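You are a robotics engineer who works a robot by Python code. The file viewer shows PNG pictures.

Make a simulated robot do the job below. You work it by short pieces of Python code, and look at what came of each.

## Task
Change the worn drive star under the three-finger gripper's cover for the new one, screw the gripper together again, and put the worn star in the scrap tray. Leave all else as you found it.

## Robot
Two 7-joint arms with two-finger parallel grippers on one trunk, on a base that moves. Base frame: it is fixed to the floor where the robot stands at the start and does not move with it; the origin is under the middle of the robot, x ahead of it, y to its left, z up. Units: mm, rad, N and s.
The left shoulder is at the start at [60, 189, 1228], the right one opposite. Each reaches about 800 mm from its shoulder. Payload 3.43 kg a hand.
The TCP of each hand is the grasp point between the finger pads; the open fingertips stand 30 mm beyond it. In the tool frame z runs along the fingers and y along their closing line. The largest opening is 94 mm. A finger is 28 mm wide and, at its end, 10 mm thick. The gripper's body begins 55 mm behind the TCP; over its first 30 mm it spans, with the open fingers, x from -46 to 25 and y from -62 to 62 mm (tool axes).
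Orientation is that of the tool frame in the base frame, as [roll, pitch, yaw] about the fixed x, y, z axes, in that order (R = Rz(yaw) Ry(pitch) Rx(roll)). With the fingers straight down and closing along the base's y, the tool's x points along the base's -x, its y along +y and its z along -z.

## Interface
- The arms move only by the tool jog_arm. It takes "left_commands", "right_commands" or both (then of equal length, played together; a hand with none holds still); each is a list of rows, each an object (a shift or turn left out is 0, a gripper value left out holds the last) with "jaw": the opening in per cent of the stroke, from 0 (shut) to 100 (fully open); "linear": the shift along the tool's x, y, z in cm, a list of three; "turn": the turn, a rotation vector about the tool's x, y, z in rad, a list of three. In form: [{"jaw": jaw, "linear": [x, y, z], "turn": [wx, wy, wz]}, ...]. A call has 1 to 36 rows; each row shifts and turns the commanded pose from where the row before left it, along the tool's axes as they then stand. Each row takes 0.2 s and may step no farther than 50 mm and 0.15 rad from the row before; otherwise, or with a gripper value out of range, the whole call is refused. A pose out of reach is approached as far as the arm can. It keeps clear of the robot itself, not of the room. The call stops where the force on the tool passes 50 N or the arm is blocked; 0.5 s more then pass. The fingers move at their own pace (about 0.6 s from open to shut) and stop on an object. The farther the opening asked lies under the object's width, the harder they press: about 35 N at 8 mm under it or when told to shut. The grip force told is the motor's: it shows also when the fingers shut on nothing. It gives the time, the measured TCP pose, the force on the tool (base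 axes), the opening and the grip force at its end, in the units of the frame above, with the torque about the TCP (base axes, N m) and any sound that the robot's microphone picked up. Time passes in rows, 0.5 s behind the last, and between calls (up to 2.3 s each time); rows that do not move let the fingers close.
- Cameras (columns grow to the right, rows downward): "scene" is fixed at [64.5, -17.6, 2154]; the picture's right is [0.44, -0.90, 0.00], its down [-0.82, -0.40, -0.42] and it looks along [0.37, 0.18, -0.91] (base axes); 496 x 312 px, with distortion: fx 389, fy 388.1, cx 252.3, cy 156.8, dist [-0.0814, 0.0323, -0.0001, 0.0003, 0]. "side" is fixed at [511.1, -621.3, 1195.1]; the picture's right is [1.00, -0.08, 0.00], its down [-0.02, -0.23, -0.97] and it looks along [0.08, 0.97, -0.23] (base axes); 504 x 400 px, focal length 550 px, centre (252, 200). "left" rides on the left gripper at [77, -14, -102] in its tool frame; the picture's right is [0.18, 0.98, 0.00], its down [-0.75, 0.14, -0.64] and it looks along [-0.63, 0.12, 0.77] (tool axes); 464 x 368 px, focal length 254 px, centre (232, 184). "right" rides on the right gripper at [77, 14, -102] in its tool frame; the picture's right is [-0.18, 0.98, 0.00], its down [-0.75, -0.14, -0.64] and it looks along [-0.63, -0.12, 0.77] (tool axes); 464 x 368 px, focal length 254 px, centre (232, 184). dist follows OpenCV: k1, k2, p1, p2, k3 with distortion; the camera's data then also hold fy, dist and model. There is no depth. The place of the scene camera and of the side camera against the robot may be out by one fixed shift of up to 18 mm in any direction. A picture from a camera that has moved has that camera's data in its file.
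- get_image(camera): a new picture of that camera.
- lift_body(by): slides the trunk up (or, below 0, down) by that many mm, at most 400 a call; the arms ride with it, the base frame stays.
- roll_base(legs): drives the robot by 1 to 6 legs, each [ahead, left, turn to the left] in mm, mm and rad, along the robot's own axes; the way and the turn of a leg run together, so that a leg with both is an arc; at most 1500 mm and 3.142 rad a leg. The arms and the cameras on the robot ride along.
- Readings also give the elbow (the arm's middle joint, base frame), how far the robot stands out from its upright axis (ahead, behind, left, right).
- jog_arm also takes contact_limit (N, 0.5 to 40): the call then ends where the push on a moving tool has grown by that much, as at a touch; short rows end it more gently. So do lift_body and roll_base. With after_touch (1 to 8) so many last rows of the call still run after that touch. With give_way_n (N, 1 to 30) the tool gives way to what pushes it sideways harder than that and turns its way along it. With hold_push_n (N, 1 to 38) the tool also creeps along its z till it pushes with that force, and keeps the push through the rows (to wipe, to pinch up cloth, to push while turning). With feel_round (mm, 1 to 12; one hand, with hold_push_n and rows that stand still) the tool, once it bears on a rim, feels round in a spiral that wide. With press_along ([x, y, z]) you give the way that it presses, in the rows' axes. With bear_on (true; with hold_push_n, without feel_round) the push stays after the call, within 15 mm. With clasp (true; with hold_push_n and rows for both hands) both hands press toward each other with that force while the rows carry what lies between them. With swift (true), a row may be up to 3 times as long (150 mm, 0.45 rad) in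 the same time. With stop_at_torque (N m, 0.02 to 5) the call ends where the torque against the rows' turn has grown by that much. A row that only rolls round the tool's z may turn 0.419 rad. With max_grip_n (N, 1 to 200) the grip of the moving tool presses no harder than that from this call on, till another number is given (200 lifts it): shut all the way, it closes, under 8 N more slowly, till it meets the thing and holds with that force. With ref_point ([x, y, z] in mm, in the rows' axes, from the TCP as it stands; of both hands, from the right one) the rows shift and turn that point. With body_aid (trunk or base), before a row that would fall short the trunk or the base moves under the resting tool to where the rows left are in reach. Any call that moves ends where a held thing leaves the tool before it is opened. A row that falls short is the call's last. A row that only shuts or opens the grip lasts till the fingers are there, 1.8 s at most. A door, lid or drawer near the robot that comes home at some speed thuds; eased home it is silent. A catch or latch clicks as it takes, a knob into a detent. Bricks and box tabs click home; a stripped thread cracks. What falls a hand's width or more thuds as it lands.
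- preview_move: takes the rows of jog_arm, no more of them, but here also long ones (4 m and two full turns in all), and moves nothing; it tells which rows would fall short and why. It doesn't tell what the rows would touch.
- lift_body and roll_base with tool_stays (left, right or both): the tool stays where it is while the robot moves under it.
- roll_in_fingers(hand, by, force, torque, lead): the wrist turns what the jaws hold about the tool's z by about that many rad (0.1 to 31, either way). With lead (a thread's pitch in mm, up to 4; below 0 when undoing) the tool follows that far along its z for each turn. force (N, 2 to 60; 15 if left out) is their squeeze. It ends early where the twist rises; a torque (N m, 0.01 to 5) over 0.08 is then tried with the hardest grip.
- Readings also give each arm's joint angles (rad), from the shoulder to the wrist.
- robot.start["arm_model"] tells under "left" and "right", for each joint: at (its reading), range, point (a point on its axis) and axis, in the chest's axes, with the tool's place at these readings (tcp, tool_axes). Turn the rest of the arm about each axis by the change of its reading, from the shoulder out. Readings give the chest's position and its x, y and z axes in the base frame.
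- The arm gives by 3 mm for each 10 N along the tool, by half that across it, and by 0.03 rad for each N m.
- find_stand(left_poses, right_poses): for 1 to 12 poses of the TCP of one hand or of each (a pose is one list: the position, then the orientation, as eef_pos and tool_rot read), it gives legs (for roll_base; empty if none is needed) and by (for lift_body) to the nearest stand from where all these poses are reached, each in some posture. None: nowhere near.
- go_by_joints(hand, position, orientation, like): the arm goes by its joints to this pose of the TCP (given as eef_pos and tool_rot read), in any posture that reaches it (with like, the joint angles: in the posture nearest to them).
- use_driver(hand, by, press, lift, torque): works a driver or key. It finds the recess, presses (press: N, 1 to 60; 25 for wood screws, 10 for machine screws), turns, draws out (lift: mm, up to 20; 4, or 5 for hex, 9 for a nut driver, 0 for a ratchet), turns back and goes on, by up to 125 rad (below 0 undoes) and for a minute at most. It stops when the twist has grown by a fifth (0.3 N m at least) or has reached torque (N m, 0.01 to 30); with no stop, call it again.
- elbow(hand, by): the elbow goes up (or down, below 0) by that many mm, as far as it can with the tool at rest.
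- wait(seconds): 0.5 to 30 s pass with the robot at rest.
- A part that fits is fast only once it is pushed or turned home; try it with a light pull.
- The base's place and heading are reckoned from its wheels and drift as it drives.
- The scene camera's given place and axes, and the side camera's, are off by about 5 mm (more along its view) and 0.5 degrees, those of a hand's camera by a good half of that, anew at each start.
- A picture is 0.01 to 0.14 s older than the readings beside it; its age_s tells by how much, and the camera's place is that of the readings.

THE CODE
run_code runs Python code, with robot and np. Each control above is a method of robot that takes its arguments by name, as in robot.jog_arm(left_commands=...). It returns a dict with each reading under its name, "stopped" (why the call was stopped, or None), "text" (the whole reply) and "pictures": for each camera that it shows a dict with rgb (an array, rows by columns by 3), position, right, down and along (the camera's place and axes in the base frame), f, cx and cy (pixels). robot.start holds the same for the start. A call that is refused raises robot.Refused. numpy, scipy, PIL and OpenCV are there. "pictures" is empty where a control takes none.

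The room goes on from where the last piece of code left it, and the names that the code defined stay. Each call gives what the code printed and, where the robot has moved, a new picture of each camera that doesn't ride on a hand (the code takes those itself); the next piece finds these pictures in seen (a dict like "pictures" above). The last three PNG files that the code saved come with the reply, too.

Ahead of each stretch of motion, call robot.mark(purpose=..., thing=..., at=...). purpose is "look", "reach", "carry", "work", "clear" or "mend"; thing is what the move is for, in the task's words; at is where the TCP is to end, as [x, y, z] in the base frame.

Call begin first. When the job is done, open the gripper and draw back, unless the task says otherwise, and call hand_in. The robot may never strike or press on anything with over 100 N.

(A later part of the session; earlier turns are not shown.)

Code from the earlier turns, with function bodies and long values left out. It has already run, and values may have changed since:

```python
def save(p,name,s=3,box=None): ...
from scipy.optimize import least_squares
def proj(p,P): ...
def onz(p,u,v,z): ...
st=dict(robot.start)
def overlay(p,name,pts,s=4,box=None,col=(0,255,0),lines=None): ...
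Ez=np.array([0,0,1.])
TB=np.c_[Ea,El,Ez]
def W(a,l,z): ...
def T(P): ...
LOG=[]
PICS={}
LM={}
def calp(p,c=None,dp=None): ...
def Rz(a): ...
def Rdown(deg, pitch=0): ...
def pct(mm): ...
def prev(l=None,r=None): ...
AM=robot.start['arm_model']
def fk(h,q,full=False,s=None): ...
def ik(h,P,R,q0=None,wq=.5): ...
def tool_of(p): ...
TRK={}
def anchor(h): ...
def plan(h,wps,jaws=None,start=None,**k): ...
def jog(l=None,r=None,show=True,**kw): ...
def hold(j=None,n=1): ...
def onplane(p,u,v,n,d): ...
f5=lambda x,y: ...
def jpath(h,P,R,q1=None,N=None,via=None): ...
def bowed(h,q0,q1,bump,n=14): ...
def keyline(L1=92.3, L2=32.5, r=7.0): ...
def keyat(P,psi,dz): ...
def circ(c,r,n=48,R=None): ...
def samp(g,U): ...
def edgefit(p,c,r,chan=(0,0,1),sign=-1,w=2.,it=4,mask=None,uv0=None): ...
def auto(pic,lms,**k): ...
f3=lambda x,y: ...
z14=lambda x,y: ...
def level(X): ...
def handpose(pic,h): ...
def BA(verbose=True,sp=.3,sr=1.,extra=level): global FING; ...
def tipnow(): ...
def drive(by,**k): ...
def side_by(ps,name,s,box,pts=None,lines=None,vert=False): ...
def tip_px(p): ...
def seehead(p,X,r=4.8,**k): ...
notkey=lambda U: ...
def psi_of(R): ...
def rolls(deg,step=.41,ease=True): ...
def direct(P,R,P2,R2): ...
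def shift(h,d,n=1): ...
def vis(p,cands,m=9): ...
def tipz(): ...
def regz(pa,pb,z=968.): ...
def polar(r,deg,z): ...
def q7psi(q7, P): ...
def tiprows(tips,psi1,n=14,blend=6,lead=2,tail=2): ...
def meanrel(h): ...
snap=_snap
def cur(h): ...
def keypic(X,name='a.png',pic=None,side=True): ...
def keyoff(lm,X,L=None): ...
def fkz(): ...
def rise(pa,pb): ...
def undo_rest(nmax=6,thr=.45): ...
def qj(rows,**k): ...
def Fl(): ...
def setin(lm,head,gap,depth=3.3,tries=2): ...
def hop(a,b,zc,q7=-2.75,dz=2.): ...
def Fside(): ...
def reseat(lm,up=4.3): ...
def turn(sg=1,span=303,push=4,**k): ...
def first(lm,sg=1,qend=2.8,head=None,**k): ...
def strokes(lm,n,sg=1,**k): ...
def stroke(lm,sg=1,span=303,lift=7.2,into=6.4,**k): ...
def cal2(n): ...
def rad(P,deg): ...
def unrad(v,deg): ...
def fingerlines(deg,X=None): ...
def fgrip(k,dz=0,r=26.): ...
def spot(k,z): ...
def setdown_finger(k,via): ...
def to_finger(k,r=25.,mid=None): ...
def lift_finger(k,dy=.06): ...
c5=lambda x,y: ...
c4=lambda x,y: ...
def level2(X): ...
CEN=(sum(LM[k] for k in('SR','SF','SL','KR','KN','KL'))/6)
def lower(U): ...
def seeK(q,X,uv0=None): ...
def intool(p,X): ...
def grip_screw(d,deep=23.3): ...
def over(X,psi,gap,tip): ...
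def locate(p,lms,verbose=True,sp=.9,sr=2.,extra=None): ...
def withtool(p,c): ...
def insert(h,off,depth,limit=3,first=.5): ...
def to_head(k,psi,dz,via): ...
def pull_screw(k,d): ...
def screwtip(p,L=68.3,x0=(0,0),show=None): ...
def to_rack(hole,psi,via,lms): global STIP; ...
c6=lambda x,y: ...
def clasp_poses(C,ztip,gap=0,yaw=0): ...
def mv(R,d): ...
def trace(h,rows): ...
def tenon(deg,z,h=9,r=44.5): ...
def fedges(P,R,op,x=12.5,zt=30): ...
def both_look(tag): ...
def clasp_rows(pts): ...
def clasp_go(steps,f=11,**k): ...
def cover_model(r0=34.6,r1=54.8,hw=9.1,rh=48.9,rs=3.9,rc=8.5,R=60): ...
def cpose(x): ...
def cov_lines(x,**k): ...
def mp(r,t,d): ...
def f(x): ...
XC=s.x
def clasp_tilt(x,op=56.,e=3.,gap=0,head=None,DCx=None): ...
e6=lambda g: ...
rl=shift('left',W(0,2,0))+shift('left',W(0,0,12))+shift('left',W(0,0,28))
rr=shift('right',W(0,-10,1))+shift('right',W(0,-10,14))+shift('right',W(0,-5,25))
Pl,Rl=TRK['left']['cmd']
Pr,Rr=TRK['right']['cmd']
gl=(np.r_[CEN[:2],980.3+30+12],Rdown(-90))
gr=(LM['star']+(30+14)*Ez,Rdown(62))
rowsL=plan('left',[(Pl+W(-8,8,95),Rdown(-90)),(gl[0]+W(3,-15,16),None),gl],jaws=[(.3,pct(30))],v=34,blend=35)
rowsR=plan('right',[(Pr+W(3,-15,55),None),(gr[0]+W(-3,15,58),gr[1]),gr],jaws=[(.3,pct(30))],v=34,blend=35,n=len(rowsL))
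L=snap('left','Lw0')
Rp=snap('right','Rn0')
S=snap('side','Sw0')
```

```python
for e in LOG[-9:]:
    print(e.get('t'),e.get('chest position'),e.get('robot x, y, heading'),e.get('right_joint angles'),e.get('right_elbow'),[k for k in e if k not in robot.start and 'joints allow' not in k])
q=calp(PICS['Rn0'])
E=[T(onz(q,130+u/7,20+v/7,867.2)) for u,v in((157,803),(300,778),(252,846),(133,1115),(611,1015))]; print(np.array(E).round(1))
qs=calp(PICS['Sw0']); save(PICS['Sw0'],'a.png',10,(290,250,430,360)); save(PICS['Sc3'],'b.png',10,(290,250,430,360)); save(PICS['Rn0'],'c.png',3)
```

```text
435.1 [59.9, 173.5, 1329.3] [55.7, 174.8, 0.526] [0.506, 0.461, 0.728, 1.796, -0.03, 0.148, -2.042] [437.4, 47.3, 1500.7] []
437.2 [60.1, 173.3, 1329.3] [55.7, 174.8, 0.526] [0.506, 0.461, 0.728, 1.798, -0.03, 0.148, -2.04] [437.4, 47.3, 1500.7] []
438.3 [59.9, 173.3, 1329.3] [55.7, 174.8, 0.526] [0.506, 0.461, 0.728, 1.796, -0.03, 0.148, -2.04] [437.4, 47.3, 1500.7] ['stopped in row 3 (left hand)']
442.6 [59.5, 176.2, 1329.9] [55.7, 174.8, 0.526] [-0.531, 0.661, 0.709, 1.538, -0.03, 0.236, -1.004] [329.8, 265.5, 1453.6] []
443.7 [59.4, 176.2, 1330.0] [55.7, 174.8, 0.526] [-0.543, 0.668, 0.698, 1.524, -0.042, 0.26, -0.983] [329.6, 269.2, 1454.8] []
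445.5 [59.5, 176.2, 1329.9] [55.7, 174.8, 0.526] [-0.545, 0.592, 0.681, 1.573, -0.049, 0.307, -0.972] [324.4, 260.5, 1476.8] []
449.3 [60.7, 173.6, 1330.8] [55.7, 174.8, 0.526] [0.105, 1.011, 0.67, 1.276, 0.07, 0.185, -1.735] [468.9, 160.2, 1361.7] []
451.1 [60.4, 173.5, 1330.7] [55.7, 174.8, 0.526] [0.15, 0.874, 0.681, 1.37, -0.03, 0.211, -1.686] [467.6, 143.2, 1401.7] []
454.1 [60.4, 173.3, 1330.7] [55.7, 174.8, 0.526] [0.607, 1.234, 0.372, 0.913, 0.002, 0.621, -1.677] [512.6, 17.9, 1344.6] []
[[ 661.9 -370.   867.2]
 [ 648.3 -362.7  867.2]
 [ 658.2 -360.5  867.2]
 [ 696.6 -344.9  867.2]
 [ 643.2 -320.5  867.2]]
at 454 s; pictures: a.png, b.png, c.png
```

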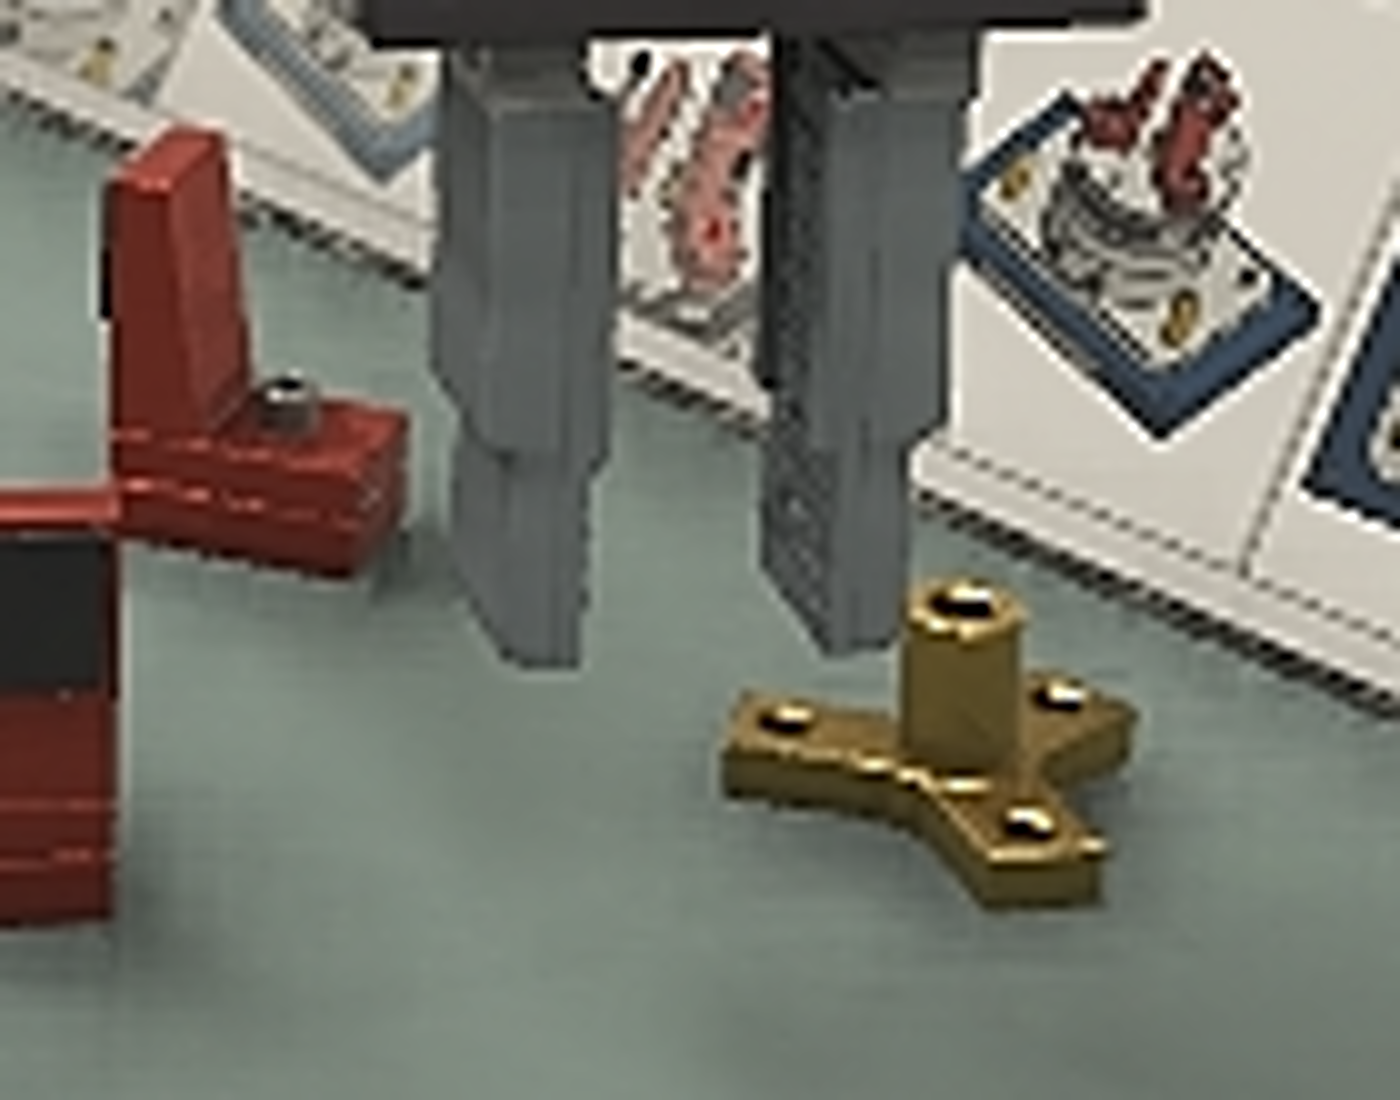

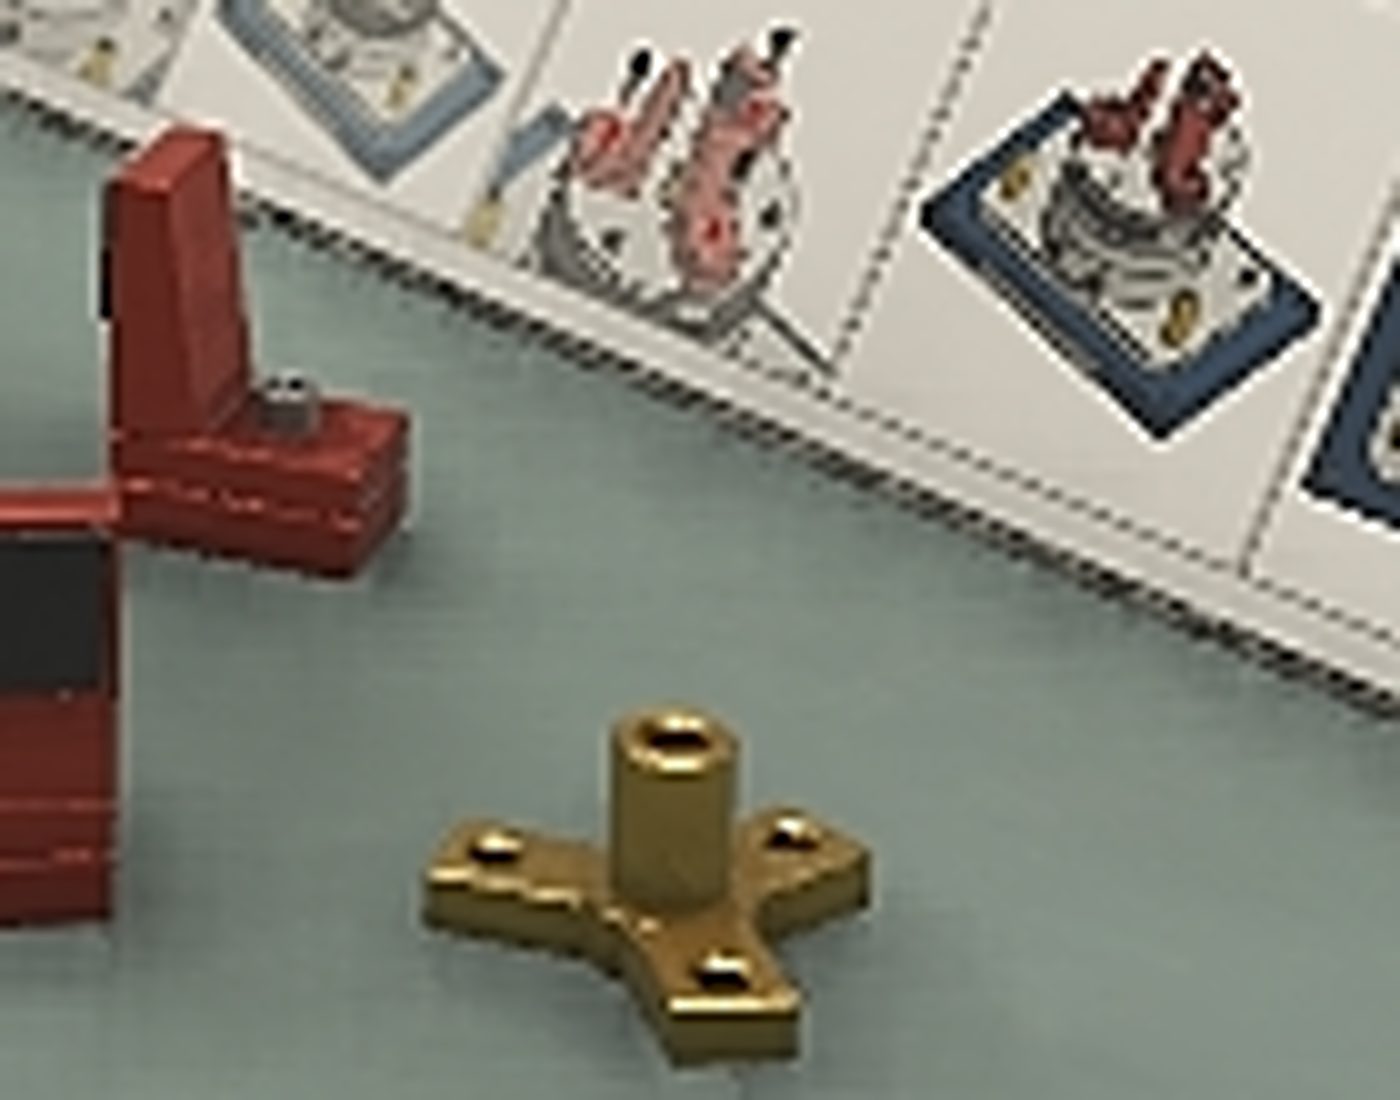

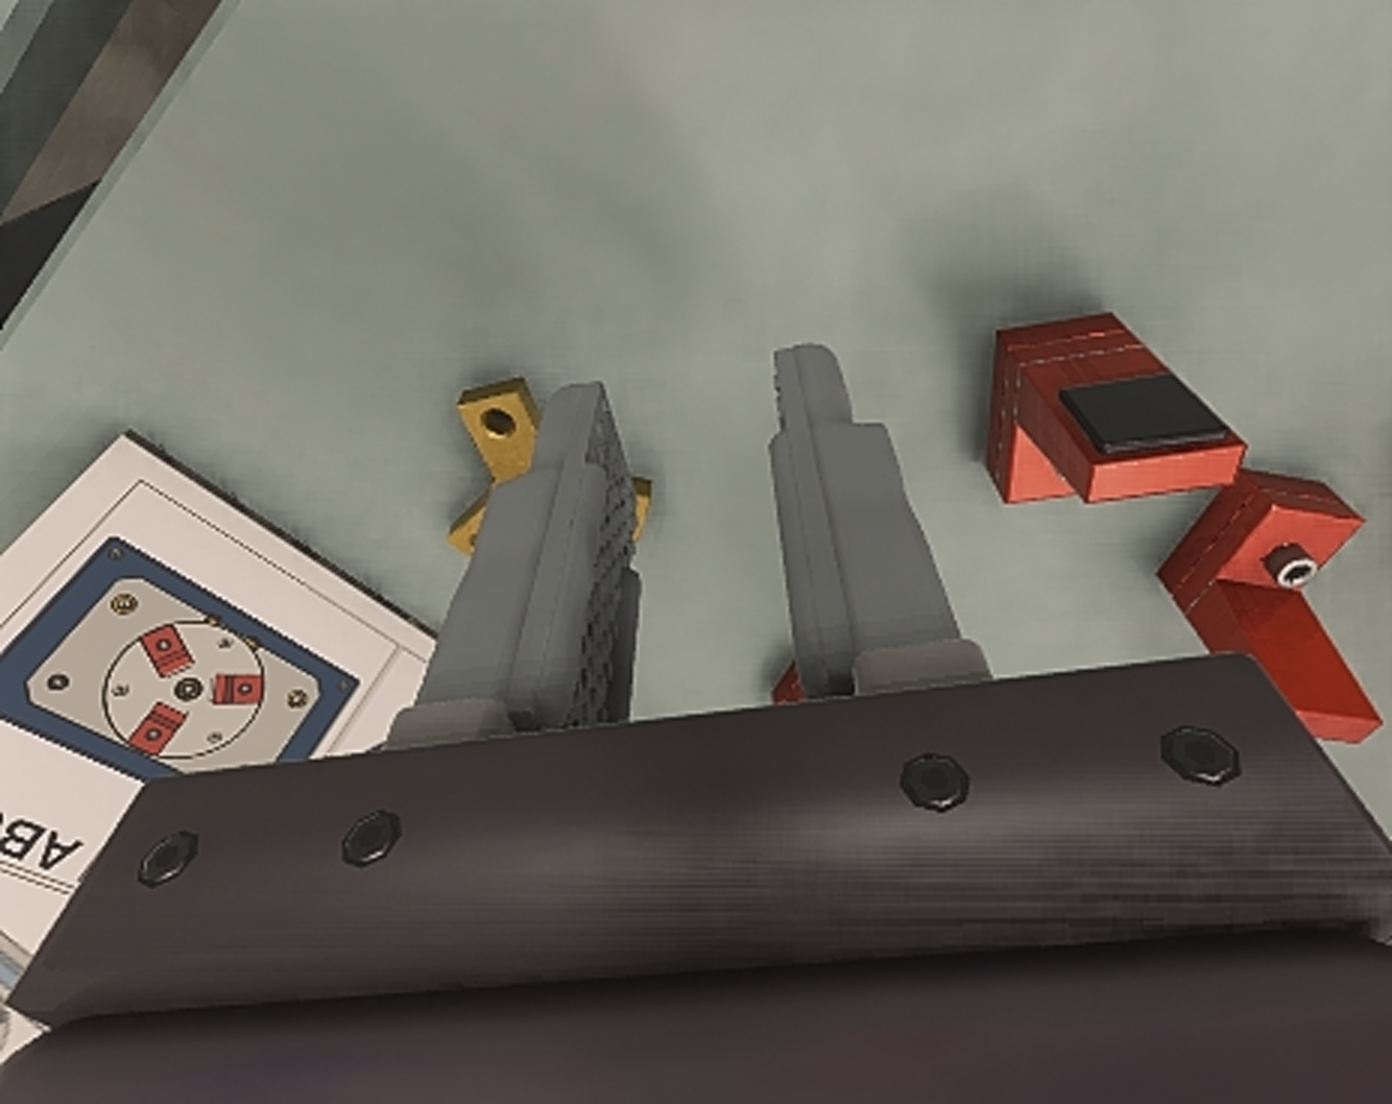

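```python
def star_lines(c,yaw,top=21.):   # c: hub top centre (base), yaw in bench frame (deg)
    out=[circ(c,7.5),circ(c,4.2)]
    for d in(0,120,240):
        M=TB@Rz(np.radians(yaw+d)); o=c-top*Ez
        out.append(o+np.array([[8,-8,0],[30,-8,0],[30,8,0],[8,8,0]])@M.T); out.append(circ(o+M@[23,0,0],3.5))
    return out
q=calp(PICS['Rn0']); qs=calp(PICS['Sw0'])
def f(x):
    c=W(x[0],x[1],888.2); pt=lambda r,t,d:c-21*Ez+TB@Rz(np.radians(x[2]+d))@[r,t,0]
    o=[proj(q,pt(23,0,240))[0]-(130+252/7,20+846/7),proj(q,pt(30,8,240))[0]-(130+157/7,20+803/7),proj(q,pt(30,-8,240))[0]-(130+300/7,20+778/7),proj(q,pt(30,-8,0))[0]-(130+133/7,20+1115/7),proj(q,pt(30,8,120))[0]-(130+611/7,20+1015/7),
       proj(qs,c)[0]-(290+96.4,250+60.3)]
    return np.ravel(o)
s=least_squares(f,[668,-340,2]); print(s.x.round(1),f(s.x).round(1)); NS=W(s.x[0],s.x[1],888.2); NSY=s.x[2]
overlay(q,'b.png',None,7,(130,100,260,215),lines=star_lines(NS,NSY))
qL=calp(PICS['Lw0'])
uvL,_=edgefit(qL,LM['hL'],3.0,(1,1,1),+1,w=2.5); uvF,_=edgefit(qL,LM['hF'],3.0,(1,1,1),+1,w=2.5); uvH,_=edgefit(qL,LM['hub'],4.5,(1,.3,0),+1,w=2.5)
qL=locate(PICS['Lw0'],['p1'],extra={'hL':uvL,'hF':uvF,'hub':uvH}); P,R=qL['tool']; dW=R.T@(LM['hub']-P); print('hub in left tool',dW)
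overlay(qL,'a.png',None,7,(130,30,335,215),lines=star_lines(LM['hub'],0)+[circ(np.r_[CEN[:2],962.4],60,120)]+[circ(polar(48.9,d,962.4),3.5) for d in(60,180,300)])
gr=None
for pit in(8,12,16):
    R=Rdown(-30+NSY-2,pit); g=(NS-13*Ez-R@[0,0,30.],R); print(pit,ik('right',*g))
```

```text
[ 667.2 -339.4    5.8] [ 0.5 -0.2 -0.2  0.2 -0.1 -1.3 -0.4  1.2  0.6  0.6  0.4  0.3]
locate [-0.71  0.45  0.13  0.21  1.13 -2.37] res {'p1': 0.0, 'hL': 0.1, 'hF': 0.9, 'hub': 1.0}
hub in left tool [ 1.5  -1.02 41.12]
8 (array([ 0.54,  1.44,  0.28,  0.73,  0.02,  0.55, -0.08]), 0.0033510644564407797)
12 (array([ 0.54,  1.37,  0.34,  0.81,  0.03,  0.41, -0.1 ]), 0.004174709354742023)
16 (array([ 0.54,  1.32,  0.38,  0.89,  0.07,  0.27, -0.14]), 0.005880411208149003)
at 454 s; pictures: b.png, a.png
```

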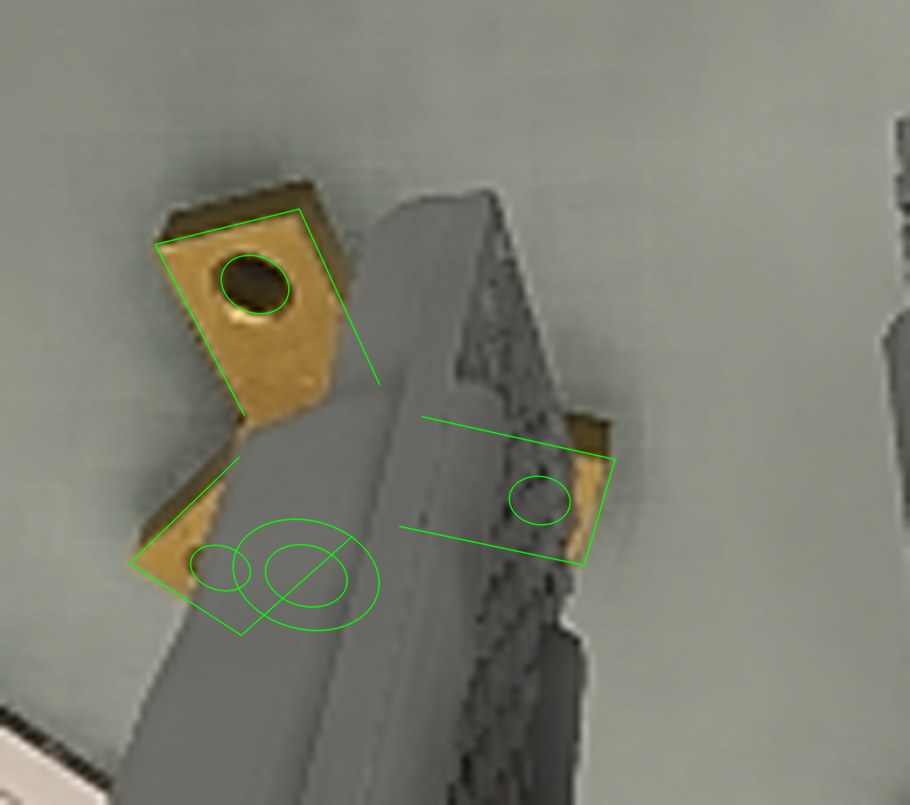

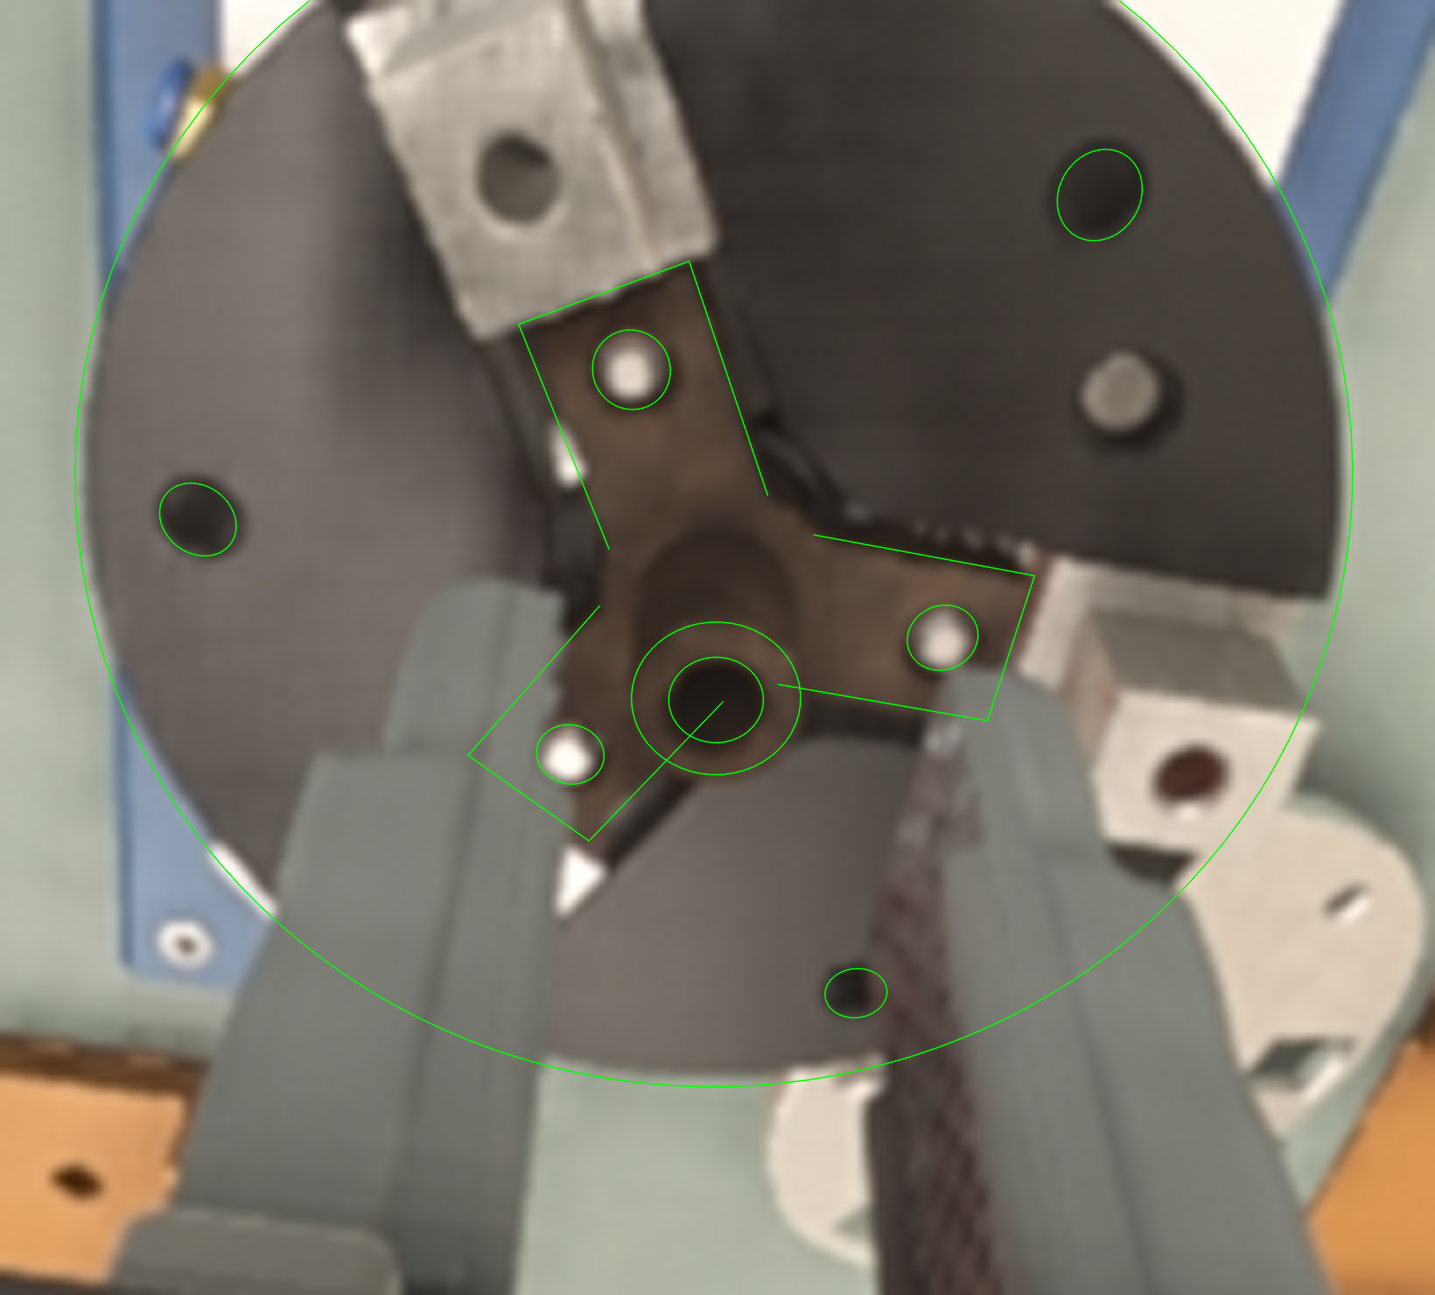

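```python
Pr,Rr=TRK['right']['cmd']
for psi,pit in((66,0),(-26,0),(-26,6),(-26,10),(6,10)):
    R=Rdown(psi,pit); g=(NS-14*Ez-R@[0,0,30.],R)
    rows=plan('right',[(g[0]+34*Ez,R),g],v=25); print(psi,pit,ik('right',*g),end=' '); _=prev(None,rows)
```

```text
66 0 (array([ 0.53,  1.69,  0.04,  0.51, -0.  ,  0.9 , -1.67]), 0.005416674238023577) 0 6 every row is in reach
-26 0 (array([ 0.53,  1.69,  0.04,  0.51, -0.  ,  0.9 , -0.07]), 0.005810786136660376) 0 15 every row is in reach
-26 6 (array([ 0.54,  1.49,  0.23,  0.68,  0.01,  0.63, -0.08]), 0.003197068198291898) 0 15 every row is in reach
-26 10 (array([ 0.54,  1.4 ,  0.31,  0.77,  0.03,  0.48, -0.1 ]), 0.0036682031389513405) 0 15 every row is in reach
6 10 (array([ 0.58,  1.46,  0.25,  0.74,  0.2 ,  0.56, -0.84]), 0.0018533725382715708) 0 11 every row is in reach
at 454 s; pictures: scene, side
```

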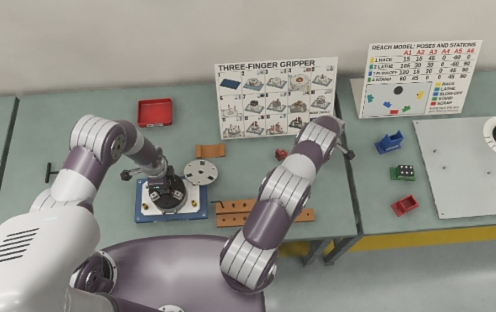

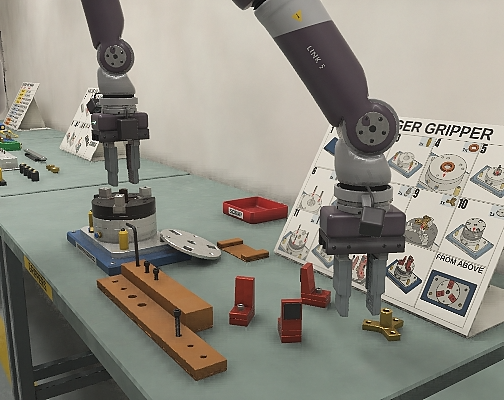

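```python
R=Rdown(65.5); gr=(NS+(30+13)*Ez,R)
rowsR=plan('right',[(Pr+W(28,2,4),Rdown(63.5)),gr],v=14,blend=20)
rowsL=[{'linear':[.1,-.07,.3],'jaw':pct(26)},{'linear':[.05,-.03,.6]},{'linear':[0,0,.7]},{'linear':[0,0,.6]},{'linear':[0,0,.35]}]+hold(0.,2)
robot.mark(purpose='reach',thing='worn drive star (left hand) and new drive star (right hand)',at=(TRK['left']['cmd'][0]-26*Ez).tolist())
r=jog(rowsL,rowsR)
L=snap('left','Lw1'); Rp=snap('right','Rn1')
q=calp(Rp); overlay(q,'b.png',None,8,(160,50,320,200),lines=star_lines(NS,NSY)); save(L,'a.png',6,(130,30,335,215))
```

```text
t 456.4 stopped: None {}
  left [507.52 188.03 996.46] tilt [-0.  4.] psi -89.9 | -cmd [0.7 1.2 0.1] | F [-2.9  0.2  2.2] M [-0.03  0.01  0.01] op 15.1 gf 35.1 q [-0.386, 0.599, 0.756, 1.606, -0.016, 0.182, -1.176]
  right [ 666.74 -339.1   933.52] tilt [4. 2.] psi 65.4 | -cmd [-0.3  0.2  1.5] | F [0.4 0.6 0.4] M [-0.03 -0.05 -0.05] op 29.7 gf 0.0 q [0.539, 1.508, 0.157, 0.62, 0.003, 0.852, -1.672]
at 456 s; pictures: scene, side, b.png, a.png
```

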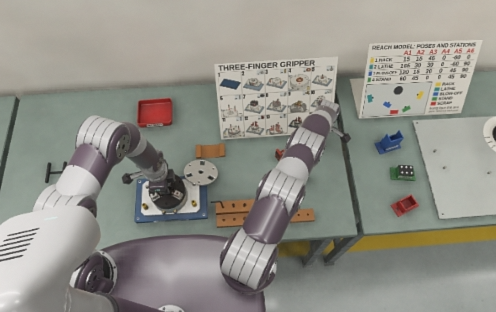

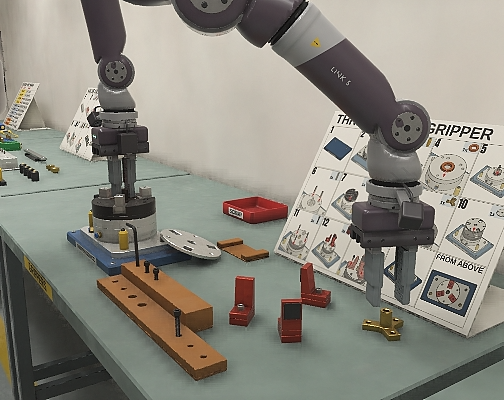

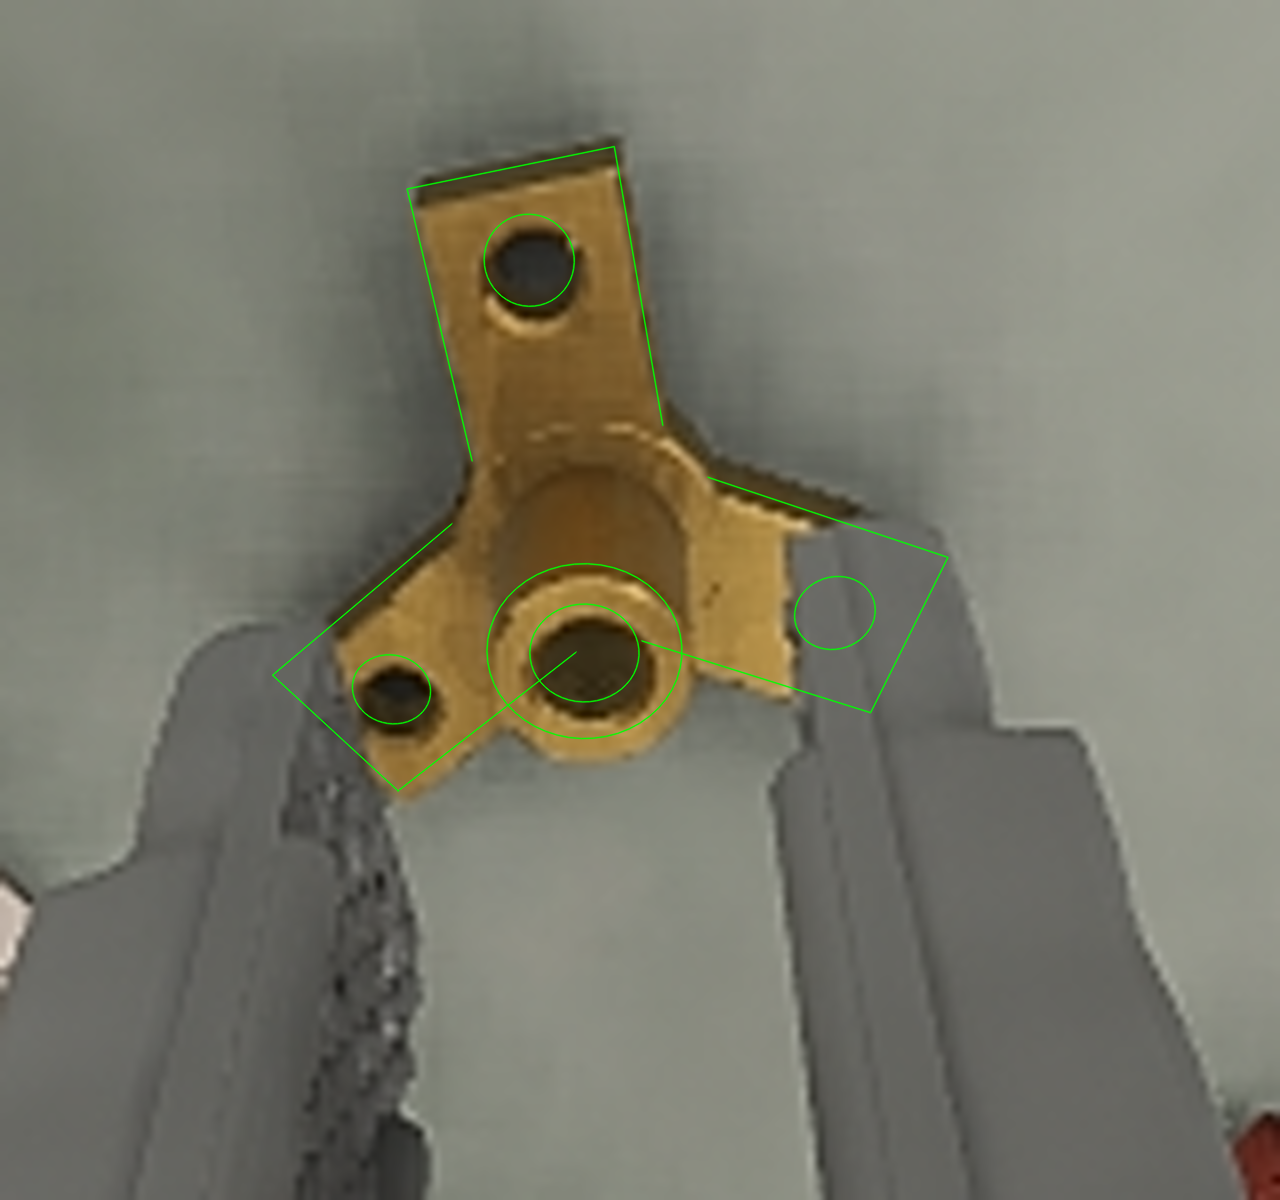

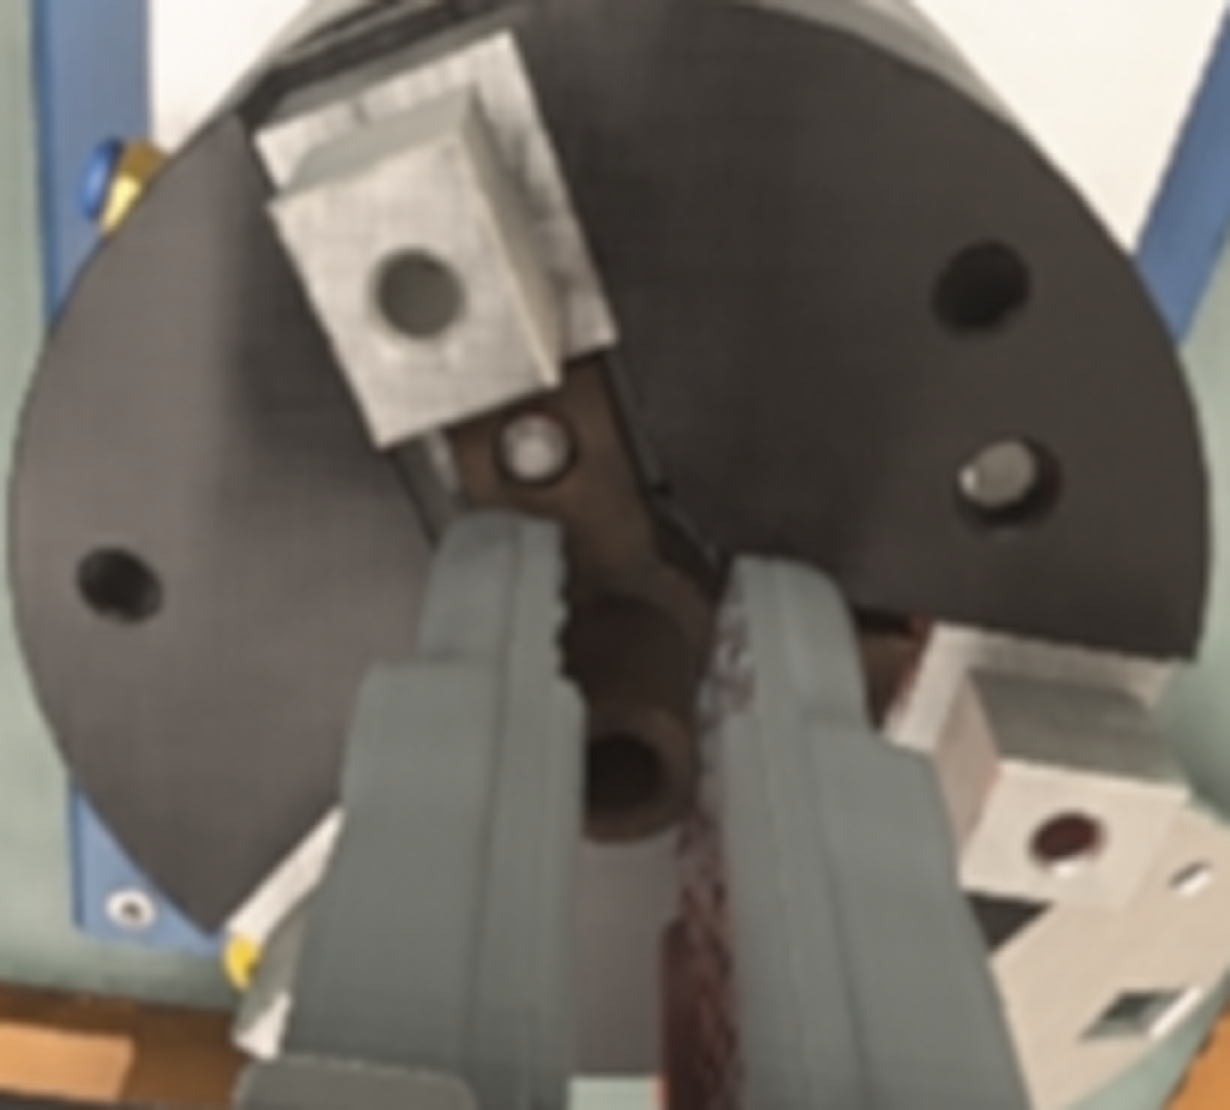

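```python
tc=calp(PICS['Rn1']); B=np.array([160,50])
def f(x):
    c=W(x[0],x[1],x[3]); pt=lambda r,t,d:c-21*Ez+TB@Rz(np.radians(x[2]+d))@[r,t,0]
    o=[proj(tc,pt(23,0,240))[0]-B-np.array((533,279))/8,proj(tc,pt(30,8,240))[0]-B-np.array((416,206))/8,proj(tc,pt(30,-8,240))[0]-B-np.array((620,167))/8,proj(tc,pt(23,0,0))[0]-B-np.array((396,703))/8,proj(tc,c)[0]-B-np.array((592,668))/8]
    return np.r_[np.ravel(o),(x[3]-888.2)*.3]
s=least_squares(f,[667,-340,5,888]); print(s.x.round(2),f(s.x).round(1)); NS=W(s.x[0],s.x[1],s.x[3]); NSY=s.x[2]
d=intool(PICS['Rn1'],NS); print('hub in tool',d,'psi',psi_of(tool_of(PICS['Rn1'])[1]))
dz=d[2]-16.
rowsR=[{'linear':[.07*d[0],.07*d[1],.03*dz*.5],'jaw':pct(26)},{'linear':[.03*d[0],.03*d[1],.025*dz]},{'linear':[0,0,.028*dz]},{'linear':[0,0,.022*dz]},{'linear':[0,0,.01*dz]}]+hold(0.,2)
robot.mark(purpose='reach',thing='new drive star',at=(TRK['right']['cmd'][0]-dz*Ez).tolist())
r=jog(shift('left',W(-.6,0,.5)),rowsR)
Rp=snap('right','Rn2'); q=calp(Rp); overlay(q,'b.png',None,8,(160,50,320,200),lines=star_lines(NS,NSY))
```

```text
[ 667.72 -337.97    5.66  888.  ] [ 0.3 -0.1 -0.2  0.2  0.  -0.2  0.1 -0.1 -0.3  0.1 -0.1]
hub in tool [-1.94 -0.51 45.55] psi 65.4574062424247
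t 458.5 stopped: None {'left_mean force': [-0.32, -0.52, -0.14], 'right_mean force': [0.12, -0.26, 0.18]}
  left [507.47 188.05 996.44] tilt [1. 4.] psi -89.9 | -cmd [ 0.9  0.9 -0.3] | F [-0.6 -0.4  0.7] M [-0.05  0.05 -0.03] op 15.1 gf 35.3 q [-0.386, 0.597, 0.756, 1.607, -0.016, 0.18, -1.176]
  right [ 670.69 -337.64  901.38] tilt [2. 3.] psi 65.3 | -cmd [ 1.7  0.1 -0.8] | F [ 0.4 -0.8  0.5] M [ 0.01 -0.    0.01] op 15.1 gf 35.1 q [0.534, 1.703, 0.052, 0.473, 0.005, 0.911, -1.669]
at 459 s; pictures: scene, side, b.png
```

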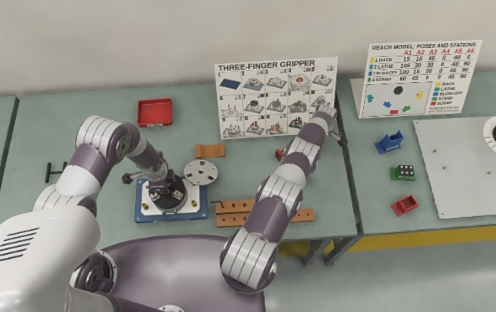

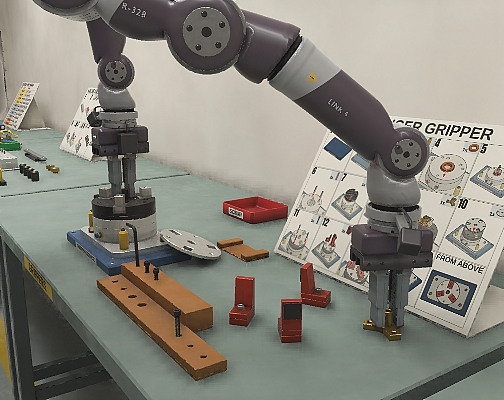

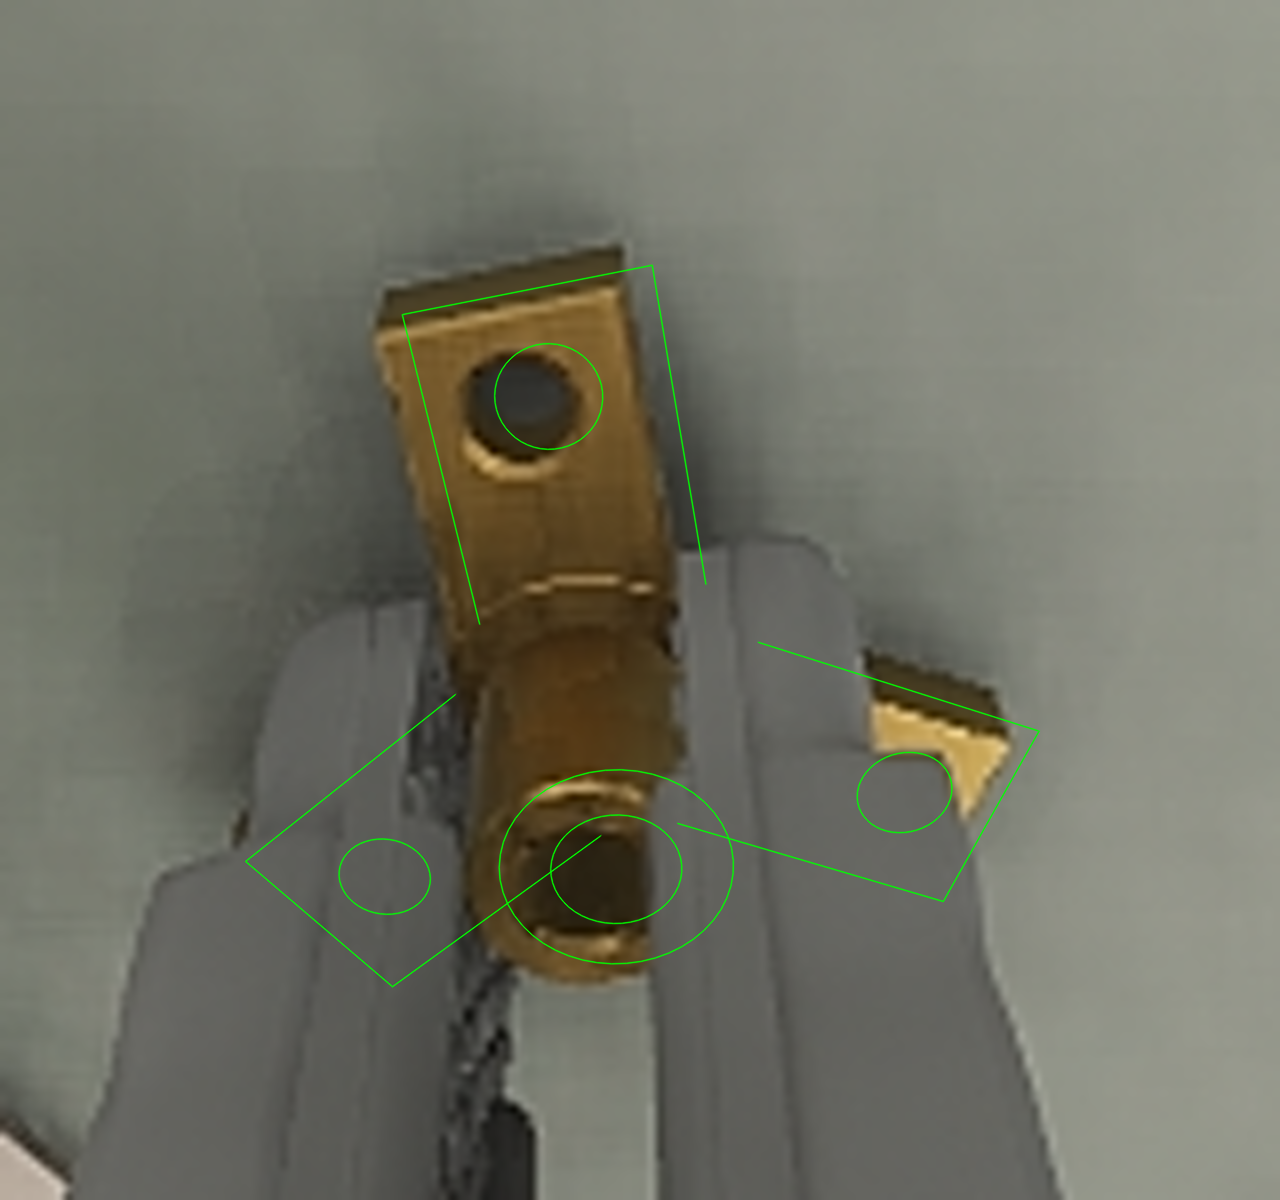

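```python
robot.mark(purpose='carry',thing='worn drive star, up off its pins; new star up off the bench',at=(TRK['left']['cmd'][0]+40*Ez).tolist())
up=[2,3,4,5,8,10,8]
rl=sum([shift('left',d*Ez) for d in up],[]); rr=sum([shift('right',d*Ez+(W(-.25*d,.1*d,0) if i>1 else 0)) for i,d in enumerate(up)],[])
r=jog(rl,rr,contact_limit=5)
L=snap('left','Lw2'); Rp=snap('right','Rn3'); S=snap('side','Sw2')
save(L,'a.png',7,(130,30,335,215)); save(Rp,'b.png',8,(160,50,320,200)); save(S,'c.png',12,(70,150,190,250))
```

```text
t 460.9 stopped: None {}
  left [ 506.85  187.98 1036.73] tilt [0. 3.] psi -89.9 | -cmd [ 0.2  0.7 -0. ] | F [ 1.  -0.3 -0.8] M [ 0.01 -0.    0.  ] op 15.1 gf 34.9 q [-0.387, 0.476, 0.726, 1.688, -0.014, 0.25, -1.176]
  right [ 659.93 -334.76  941.81] tilt [2. 6.] psi 65.4 | -cmd [-0.2 -0.5 -0.3] | F [-0.8 -0.  -1.2] M [ 0.01  0.   -0.02] op 15.1 gf 35.0 q [0.538, 1.417, 0.215, 0.703, 0.005, 0.805, -1.674]
at 461 s; pictures: scene, side, a.png, b.png, c.png
```

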